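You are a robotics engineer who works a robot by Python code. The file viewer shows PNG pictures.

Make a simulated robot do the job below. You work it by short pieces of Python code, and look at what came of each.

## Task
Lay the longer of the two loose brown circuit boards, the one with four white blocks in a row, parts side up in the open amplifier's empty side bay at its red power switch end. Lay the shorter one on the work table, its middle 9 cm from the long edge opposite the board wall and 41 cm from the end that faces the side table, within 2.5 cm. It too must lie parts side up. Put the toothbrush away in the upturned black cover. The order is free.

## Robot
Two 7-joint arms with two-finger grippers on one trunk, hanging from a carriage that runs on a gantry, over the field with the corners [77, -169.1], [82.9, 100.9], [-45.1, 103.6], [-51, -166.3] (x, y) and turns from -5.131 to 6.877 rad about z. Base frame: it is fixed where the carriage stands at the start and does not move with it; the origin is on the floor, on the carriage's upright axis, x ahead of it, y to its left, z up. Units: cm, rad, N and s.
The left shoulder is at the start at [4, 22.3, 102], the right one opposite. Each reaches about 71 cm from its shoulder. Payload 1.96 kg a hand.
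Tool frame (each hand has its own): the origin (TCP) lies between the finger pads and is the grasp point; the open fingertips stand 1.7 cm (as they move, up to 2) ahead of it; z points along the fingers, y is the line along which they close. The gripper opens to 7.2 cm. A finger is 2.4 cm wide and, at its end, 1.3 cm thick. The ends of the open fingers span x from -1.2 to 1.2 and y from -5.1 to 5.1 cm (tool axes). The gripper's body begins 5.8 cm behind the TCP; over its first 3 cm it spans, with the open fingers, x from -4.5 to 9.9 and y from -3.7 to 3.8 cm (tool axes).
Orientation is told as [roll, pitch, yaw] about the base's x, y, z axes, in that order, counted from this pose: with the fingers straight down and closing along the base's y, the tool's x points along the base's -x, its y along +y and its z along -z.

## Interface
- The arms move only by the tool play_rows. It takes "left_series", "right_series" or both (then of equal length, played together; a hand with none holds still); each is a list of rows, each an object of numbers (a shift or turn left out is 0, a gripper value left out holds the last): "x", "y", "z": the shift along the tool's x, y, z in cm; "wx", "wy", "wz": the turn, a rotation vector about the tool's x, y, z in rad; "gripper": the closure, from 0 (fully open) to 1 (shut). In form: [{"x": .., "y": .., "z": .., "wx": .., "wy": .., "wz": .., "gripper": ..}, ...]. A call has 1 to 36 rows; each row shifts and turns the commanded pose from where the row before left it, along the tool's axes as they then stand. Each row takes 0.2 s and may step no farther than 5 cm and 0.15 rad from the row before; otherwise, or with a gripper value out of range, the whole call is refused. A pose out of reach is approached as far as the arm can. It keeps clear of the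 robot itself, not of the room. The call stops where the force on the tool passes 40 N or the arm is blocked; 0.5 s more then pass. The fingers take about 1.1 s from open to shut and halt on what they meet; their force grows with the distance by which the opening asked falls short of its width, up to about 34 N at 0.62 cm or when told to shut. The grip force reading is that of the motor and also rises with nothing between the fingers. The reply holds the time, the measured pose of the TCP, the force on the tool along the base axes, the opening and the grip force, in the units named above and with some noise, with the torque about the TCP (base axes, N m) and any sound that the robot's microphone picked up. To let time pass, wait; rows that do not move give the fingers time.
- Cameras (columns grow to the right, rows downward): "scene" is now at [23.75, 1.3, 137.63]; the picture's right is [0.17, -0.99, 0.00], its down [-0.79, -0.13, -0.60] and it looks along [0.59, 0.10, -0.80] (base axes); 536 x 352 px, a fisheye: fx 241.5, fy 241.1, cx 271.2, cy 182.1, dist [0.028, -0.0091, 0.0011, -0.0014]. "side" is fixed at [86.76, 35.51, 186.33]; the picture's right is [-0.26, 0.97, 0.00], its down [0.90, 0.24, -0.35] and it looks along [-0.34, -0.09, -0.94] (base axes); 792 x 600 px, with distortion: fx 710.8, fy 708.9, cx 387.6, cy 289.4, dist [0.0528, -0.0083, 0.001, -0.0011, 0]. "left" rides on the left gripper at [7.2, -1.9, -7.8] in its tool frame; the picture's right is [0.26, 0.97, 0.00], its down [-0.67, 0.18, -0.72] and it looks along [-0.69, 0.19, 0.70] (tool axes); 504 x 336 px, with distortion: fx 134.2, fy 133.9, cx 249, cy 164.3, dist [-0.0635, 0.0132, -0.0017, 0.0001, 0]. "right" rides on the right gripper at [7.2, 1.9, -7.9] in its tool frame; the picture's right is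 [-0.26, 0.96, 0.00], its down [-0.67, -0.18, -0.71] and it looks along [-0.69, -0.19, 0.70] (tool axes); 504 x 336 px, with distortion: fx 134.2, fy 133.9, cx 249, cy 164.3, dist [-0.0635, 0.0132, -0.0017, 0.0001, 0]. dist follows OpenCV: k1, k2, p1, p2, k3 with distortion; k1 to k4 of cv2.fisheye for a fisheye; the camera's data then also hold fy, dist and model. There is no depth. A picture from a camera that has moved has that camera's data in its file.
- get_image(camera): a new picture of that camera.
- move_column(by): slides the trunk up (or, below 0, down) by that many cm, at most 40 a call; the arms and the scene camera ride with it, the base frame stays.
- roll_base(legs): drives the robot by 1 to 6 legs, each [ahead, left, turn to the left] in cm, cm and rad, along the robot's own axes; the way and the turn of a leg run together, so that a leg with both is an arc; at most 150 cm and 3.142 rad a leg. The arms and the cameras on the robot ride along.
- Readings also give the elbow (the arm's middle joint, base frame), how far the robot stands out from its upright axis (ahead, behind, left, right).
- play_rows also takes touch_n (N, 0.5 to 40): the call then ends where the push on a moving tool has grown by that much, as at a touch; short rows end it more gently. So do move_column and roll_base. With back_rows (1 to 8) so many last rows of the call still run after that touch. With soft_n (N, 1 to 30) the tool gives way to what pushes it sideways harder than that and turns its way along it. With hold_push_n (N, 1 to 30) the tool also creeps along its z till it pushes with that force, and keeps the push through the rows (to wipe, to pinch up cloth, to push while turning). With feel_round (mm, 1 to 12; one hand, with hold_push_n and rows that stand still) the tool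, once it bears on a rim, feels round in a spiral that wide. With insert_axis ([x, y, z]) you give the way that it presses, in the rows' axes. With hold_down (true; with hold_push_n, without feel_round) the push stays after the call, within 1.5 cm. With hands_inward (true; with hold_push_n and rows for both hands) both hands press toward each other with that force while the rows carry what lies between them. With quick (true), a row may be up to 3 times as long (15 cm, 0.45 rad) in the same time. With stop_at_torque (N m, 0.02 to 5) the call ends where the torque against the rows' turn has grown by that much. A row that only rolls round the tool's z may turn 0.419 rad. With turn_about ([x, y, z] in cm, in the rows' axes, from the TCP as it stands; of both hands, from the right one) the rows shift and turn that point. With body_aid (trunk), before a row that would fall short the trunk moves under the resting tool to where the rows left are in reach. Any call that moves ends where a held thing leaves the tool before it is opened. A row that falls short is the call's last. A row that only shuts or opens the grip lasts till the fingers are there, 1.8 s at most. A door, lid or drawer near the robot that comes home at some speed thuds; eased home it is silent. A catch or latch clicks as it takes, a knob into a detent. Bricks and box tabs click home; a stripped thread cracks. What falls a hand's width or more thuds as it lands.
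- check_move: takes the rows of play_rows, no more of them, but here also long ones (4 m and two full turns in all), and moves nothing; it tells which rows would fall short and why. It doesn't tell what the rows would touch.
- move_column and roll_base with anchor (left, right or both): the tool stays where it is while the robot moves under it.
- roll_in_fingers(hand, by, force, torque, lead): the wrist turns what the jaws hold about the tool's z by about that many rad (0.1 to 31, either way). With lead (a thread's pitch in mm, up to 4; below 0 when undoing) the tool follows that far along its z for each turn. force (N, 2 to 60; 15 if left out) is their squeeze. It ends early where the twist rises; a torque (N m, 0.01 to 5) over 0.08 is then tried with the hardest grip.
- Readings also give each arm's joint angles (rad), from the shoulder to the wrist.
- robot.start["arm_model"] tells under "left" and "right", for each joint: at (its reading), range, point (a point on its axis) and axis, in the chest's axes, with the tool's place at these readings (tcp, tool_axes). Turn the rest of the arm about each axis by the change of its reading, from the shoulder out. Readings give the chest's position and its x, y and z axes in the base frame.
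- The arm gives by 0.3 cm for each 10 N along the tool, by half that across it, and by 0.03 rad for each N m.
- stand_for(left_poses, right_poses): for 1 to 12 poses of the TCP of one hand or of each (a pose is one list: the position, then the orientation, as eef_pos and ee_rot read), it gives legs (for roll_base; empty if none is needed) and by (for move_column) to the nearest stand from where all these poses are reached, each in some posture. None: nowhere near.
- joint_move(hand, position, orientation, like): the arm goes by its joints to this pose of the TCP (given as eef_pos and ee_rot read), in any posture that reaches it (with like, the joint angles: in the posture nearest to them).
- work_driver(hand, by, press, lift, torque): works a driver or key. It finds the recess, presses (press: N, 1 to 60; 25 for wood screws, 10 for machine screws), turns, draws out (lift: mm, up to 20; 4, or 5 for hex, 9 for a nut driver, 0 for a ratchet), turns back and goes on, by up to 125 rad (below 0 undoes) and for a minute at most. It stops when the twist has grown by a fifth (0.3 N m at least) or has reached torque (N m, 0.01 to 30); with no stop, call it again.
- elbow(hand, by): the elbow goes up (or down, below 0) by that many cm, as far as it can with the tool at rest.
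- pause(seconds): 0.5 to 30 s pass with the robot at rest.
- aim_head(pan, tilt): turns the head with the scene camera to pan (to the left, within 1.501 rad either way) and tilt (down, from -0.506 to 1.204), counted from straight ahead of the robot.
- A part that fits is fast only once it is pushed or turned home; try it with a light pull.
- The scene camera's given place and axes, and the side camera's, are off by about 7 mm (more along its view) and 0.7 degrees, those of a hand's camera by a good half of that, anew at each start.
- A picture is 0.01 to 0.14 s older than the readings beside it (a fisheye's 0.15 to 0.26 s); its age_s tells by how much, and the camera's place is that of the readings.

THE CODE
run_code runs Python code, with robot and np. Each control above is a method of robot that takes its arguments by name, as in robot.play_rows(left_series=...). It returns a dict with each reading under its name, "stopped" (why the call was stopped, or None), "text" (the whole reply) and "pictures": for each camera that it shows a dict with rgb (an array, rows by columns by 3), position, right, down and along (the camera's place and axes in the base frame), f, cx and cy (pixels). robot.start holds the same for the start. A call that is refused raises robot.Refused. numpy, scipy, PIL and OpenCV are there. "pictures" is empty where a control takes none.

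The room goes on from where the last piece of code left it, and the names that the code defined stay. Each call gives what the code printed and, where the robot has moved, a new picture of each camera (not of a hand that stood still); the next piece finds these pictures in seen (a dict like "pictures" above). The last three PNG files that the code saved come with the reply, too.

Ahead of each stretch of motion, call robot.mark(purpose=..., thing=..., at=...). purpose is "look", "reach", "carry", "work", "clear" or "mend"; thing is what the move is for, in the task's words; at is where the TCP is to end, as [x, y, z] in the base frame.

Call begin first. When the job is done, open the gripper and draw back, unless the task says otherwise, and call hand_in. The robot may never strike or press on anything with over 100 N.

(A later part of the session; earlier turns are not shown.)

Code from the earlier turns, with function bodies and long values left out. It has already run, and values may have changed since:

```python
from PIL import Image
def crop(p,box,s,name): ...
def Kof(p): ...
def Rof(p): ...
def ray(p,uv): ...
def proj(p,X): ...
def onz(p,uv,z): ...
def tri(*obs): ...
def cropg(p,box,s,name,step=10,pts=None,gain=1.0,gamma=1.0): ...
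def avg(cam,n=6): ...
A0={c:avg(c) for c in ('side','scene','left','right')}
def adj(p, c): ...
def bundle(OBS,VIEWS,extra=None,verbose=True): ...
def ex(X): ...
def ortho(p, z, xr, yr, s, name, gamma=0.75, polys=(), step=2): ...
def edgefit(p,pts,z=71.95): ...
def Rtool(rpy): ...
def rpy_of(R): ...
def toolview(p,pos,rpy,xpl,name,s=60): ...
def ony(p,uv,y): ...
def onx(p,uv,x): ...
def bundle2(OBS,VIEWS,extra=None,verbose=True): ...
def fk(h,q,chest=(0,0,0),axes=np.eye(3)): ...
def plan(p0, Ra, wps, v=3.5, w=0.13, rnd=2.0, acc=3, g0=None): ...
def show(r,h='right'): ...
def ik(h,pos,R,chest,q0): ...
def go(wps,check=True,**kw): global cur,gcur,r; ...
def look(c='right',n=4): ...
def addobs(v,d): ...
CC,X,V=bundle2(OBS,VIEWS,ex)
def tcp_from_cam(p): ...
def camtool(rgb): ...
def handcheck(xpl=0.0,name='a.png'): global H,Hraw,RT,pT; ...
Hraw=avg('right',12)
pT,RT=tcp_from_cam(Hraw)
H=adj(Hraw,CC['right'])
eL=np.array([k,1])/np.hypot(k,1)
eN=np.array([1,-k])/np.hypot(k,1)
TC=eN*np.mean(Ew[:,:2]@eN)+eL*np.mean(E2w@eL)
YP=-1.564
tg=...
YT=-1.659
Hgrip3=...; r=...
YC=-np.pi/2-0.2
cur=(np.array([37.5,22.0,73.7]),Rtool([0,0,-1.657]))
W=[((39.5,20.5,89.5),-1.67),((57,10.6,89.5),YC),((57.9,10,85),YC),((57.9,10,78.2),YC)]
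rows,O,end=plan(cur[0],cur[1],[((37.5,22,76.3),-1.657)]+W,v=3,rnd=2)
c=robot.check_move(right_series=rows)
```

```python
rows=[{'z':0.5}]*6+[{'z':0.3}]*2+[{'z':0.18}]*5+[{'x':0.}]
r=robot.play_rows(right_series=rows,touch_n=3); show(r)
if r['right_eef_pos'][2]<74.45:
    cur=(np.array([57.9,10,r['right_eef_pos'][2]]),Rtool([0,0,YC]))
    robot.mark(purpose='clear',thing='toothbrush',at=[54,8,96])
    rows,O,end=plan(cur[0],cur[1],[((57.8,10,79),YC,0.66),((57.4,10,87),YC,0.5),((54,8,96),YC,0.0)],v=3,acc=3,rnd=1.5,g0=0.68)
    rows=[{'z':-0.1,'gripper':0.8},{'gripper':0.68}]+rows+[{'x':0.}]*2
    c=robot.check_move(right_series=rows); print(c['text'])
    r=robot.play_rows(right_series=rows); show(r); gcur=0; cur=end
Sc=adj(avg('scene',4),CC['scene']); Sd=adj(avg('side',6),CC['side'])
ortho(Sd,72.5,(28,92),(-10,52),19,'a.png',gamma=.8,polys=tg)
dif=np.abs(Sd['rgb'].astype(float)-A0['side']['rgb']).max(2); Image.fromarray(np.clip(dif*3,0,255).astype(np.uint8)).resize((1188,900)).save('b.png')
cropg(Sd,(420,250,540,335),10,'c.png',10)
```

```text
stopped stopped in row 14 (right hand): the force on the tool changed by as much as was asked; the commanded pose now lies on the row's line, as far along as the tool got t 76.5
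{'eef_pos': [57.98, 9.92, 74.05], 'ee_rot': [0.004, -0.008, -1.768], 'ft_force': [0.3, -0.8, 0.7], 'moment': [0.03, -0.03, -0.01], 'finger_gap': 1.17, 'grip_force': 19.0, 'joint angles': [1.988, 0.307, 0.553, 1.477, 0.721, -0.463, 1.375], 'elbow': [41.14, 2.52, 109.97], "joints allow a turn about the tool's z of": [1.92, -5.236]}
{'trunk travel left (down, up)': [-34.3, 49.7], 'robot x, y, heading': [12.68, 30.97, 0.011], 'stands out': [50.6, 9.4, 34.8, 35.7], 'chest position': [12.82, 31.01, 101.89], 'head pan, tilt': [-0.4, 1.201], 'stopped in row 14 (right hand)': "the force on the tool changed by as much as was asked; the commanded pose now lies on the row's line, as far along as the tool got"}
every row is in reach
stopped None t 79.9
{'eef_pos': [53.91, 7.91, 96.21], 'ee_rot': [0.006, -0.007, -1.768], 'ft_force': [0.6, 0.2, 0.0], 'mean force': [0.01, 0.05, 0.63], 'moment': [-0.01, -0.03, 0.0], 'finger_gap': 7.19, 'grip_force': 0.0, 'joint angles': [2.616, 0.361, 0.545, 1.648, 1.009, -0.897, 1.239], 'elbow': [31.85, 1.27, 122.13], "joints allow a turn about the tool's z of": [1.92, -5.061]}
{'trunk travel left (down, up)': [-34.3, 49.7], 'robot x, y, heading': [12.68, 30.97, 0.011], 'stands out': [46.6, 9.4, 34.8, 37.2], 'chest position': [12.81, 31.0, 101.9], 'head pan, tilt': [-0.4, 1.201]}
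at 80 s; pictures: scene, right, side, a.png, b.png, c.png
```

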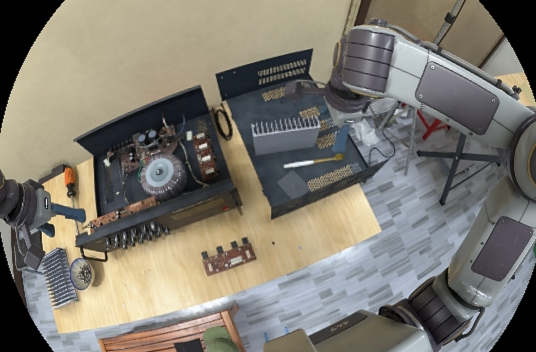

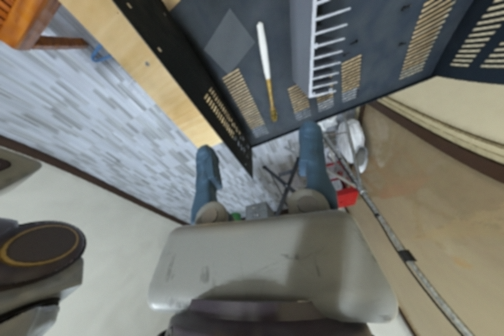

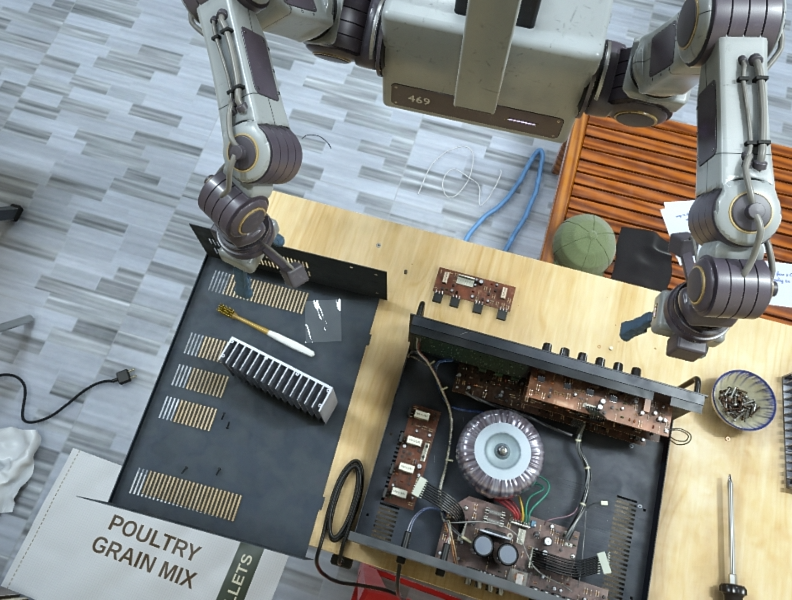

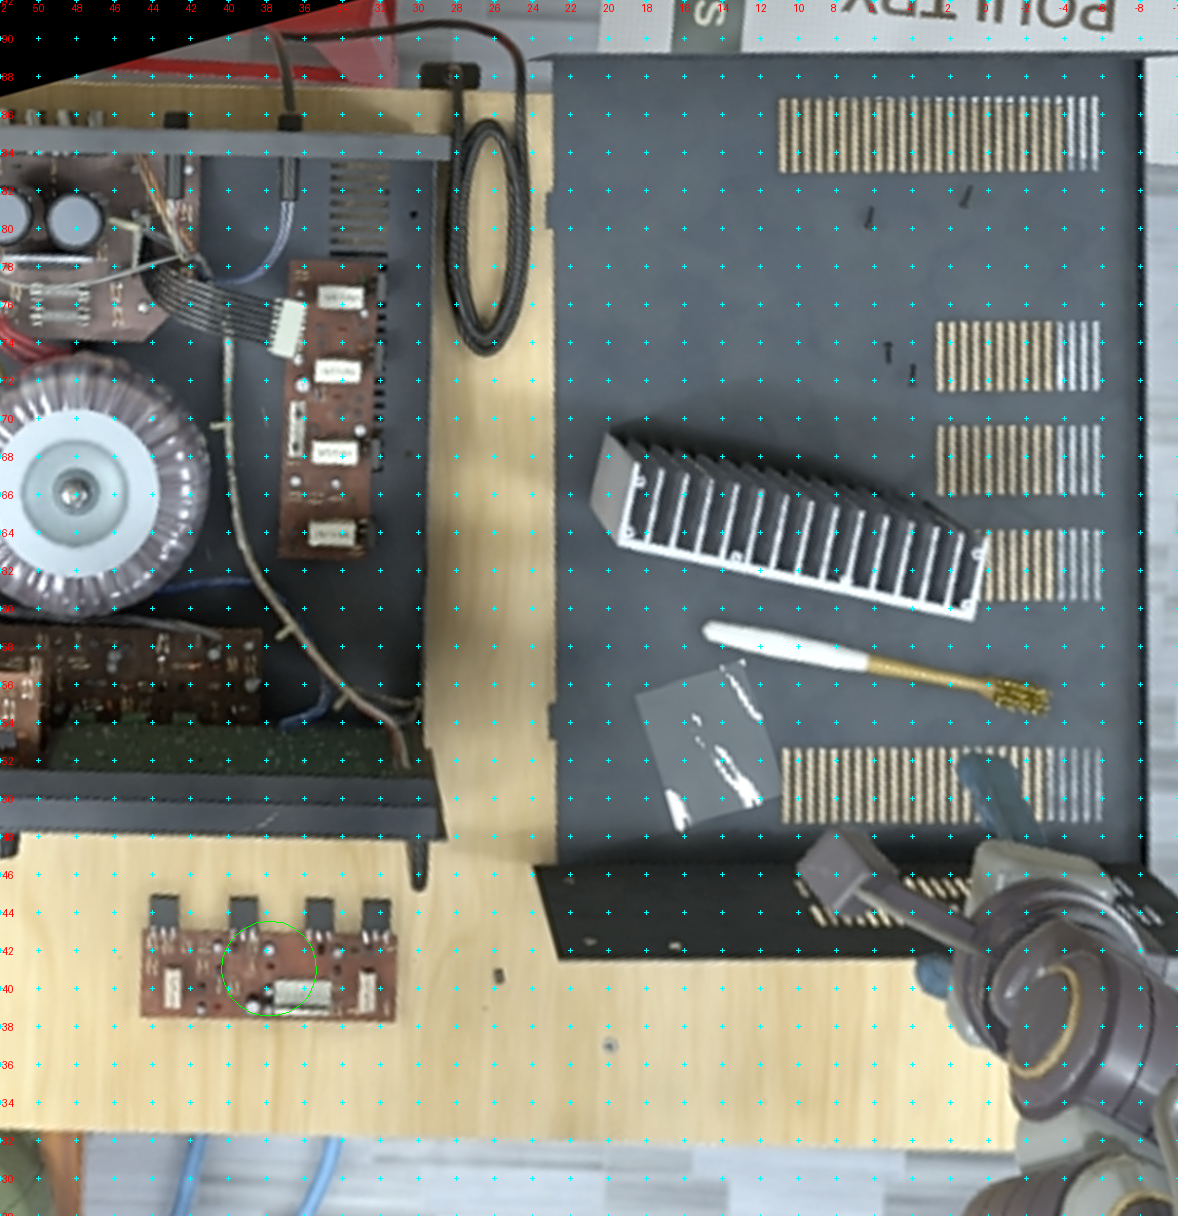

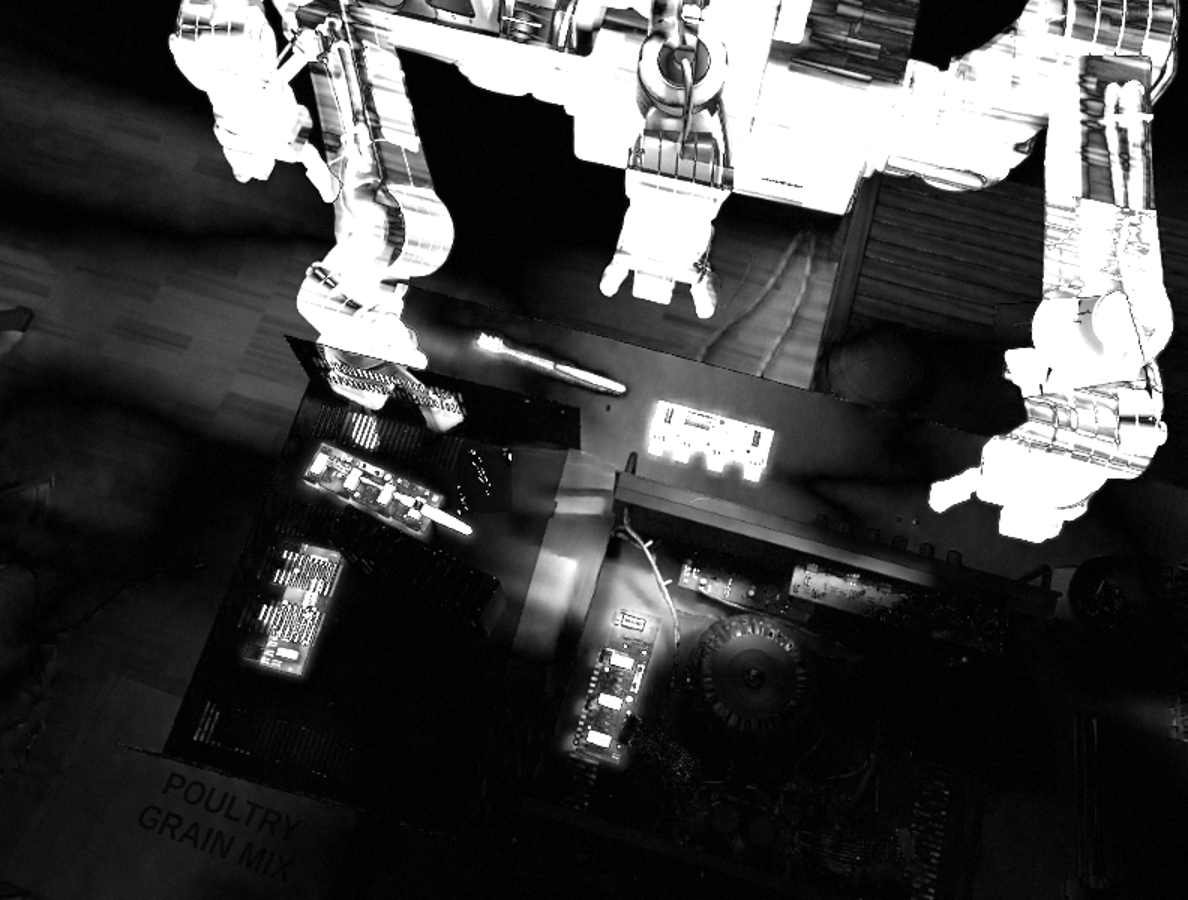

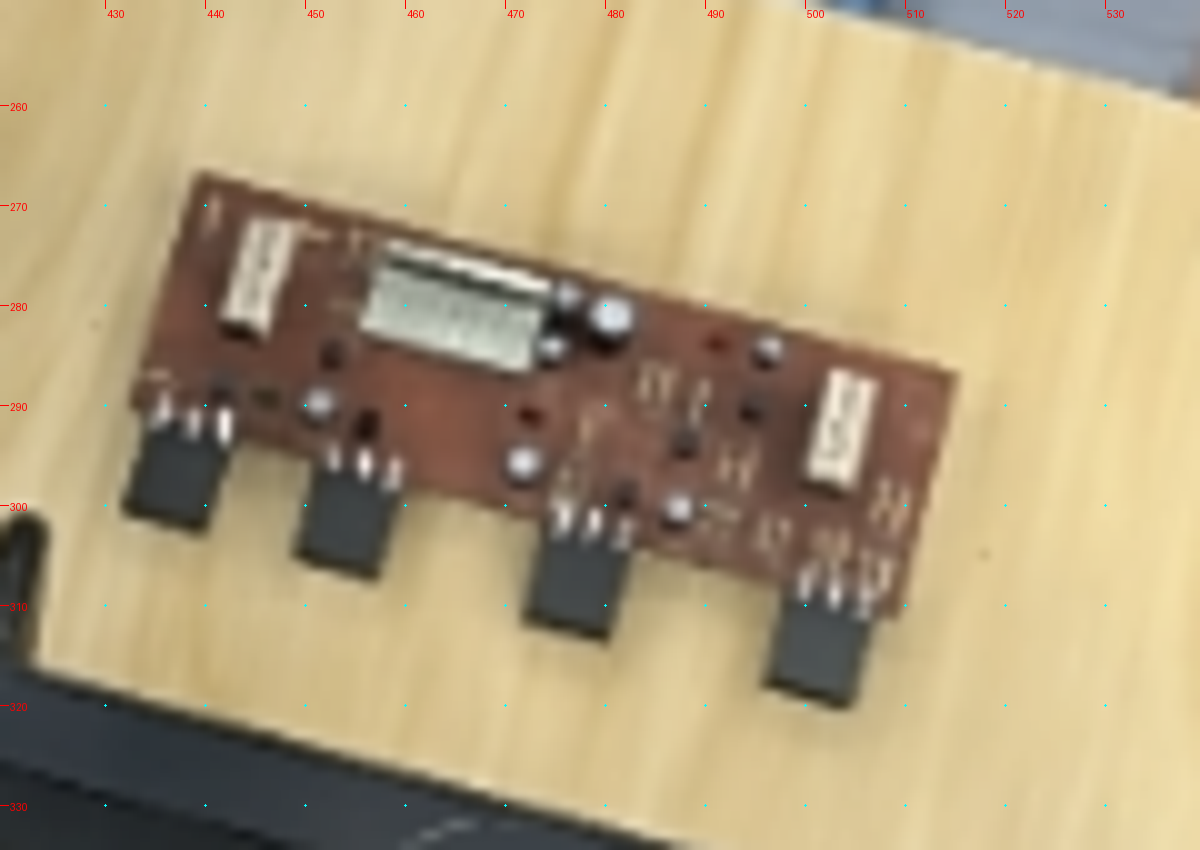

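```python
cs=np.array([onz(Sd,uv,72.5)[:2] for uv in ((439.2,266.4),(515.6,286.8),(509.6,311.6),(432.3,290.4))]); m=cs.mean(0)
print(cs, 'from long edge',(m-TC)@eN,'from end',(m-TC)@eL)
```

```text
[[38.18 31.21]
 [38.47 44.68]
 [43.15 44.6 ]
 [42.81 31.12]] from long edge 8.632358600931559 from end 41.06728705969946
at 80 s; pictures: none, as the robot has not moved
```

Request:
hand_in()

```text
Handed in.
```

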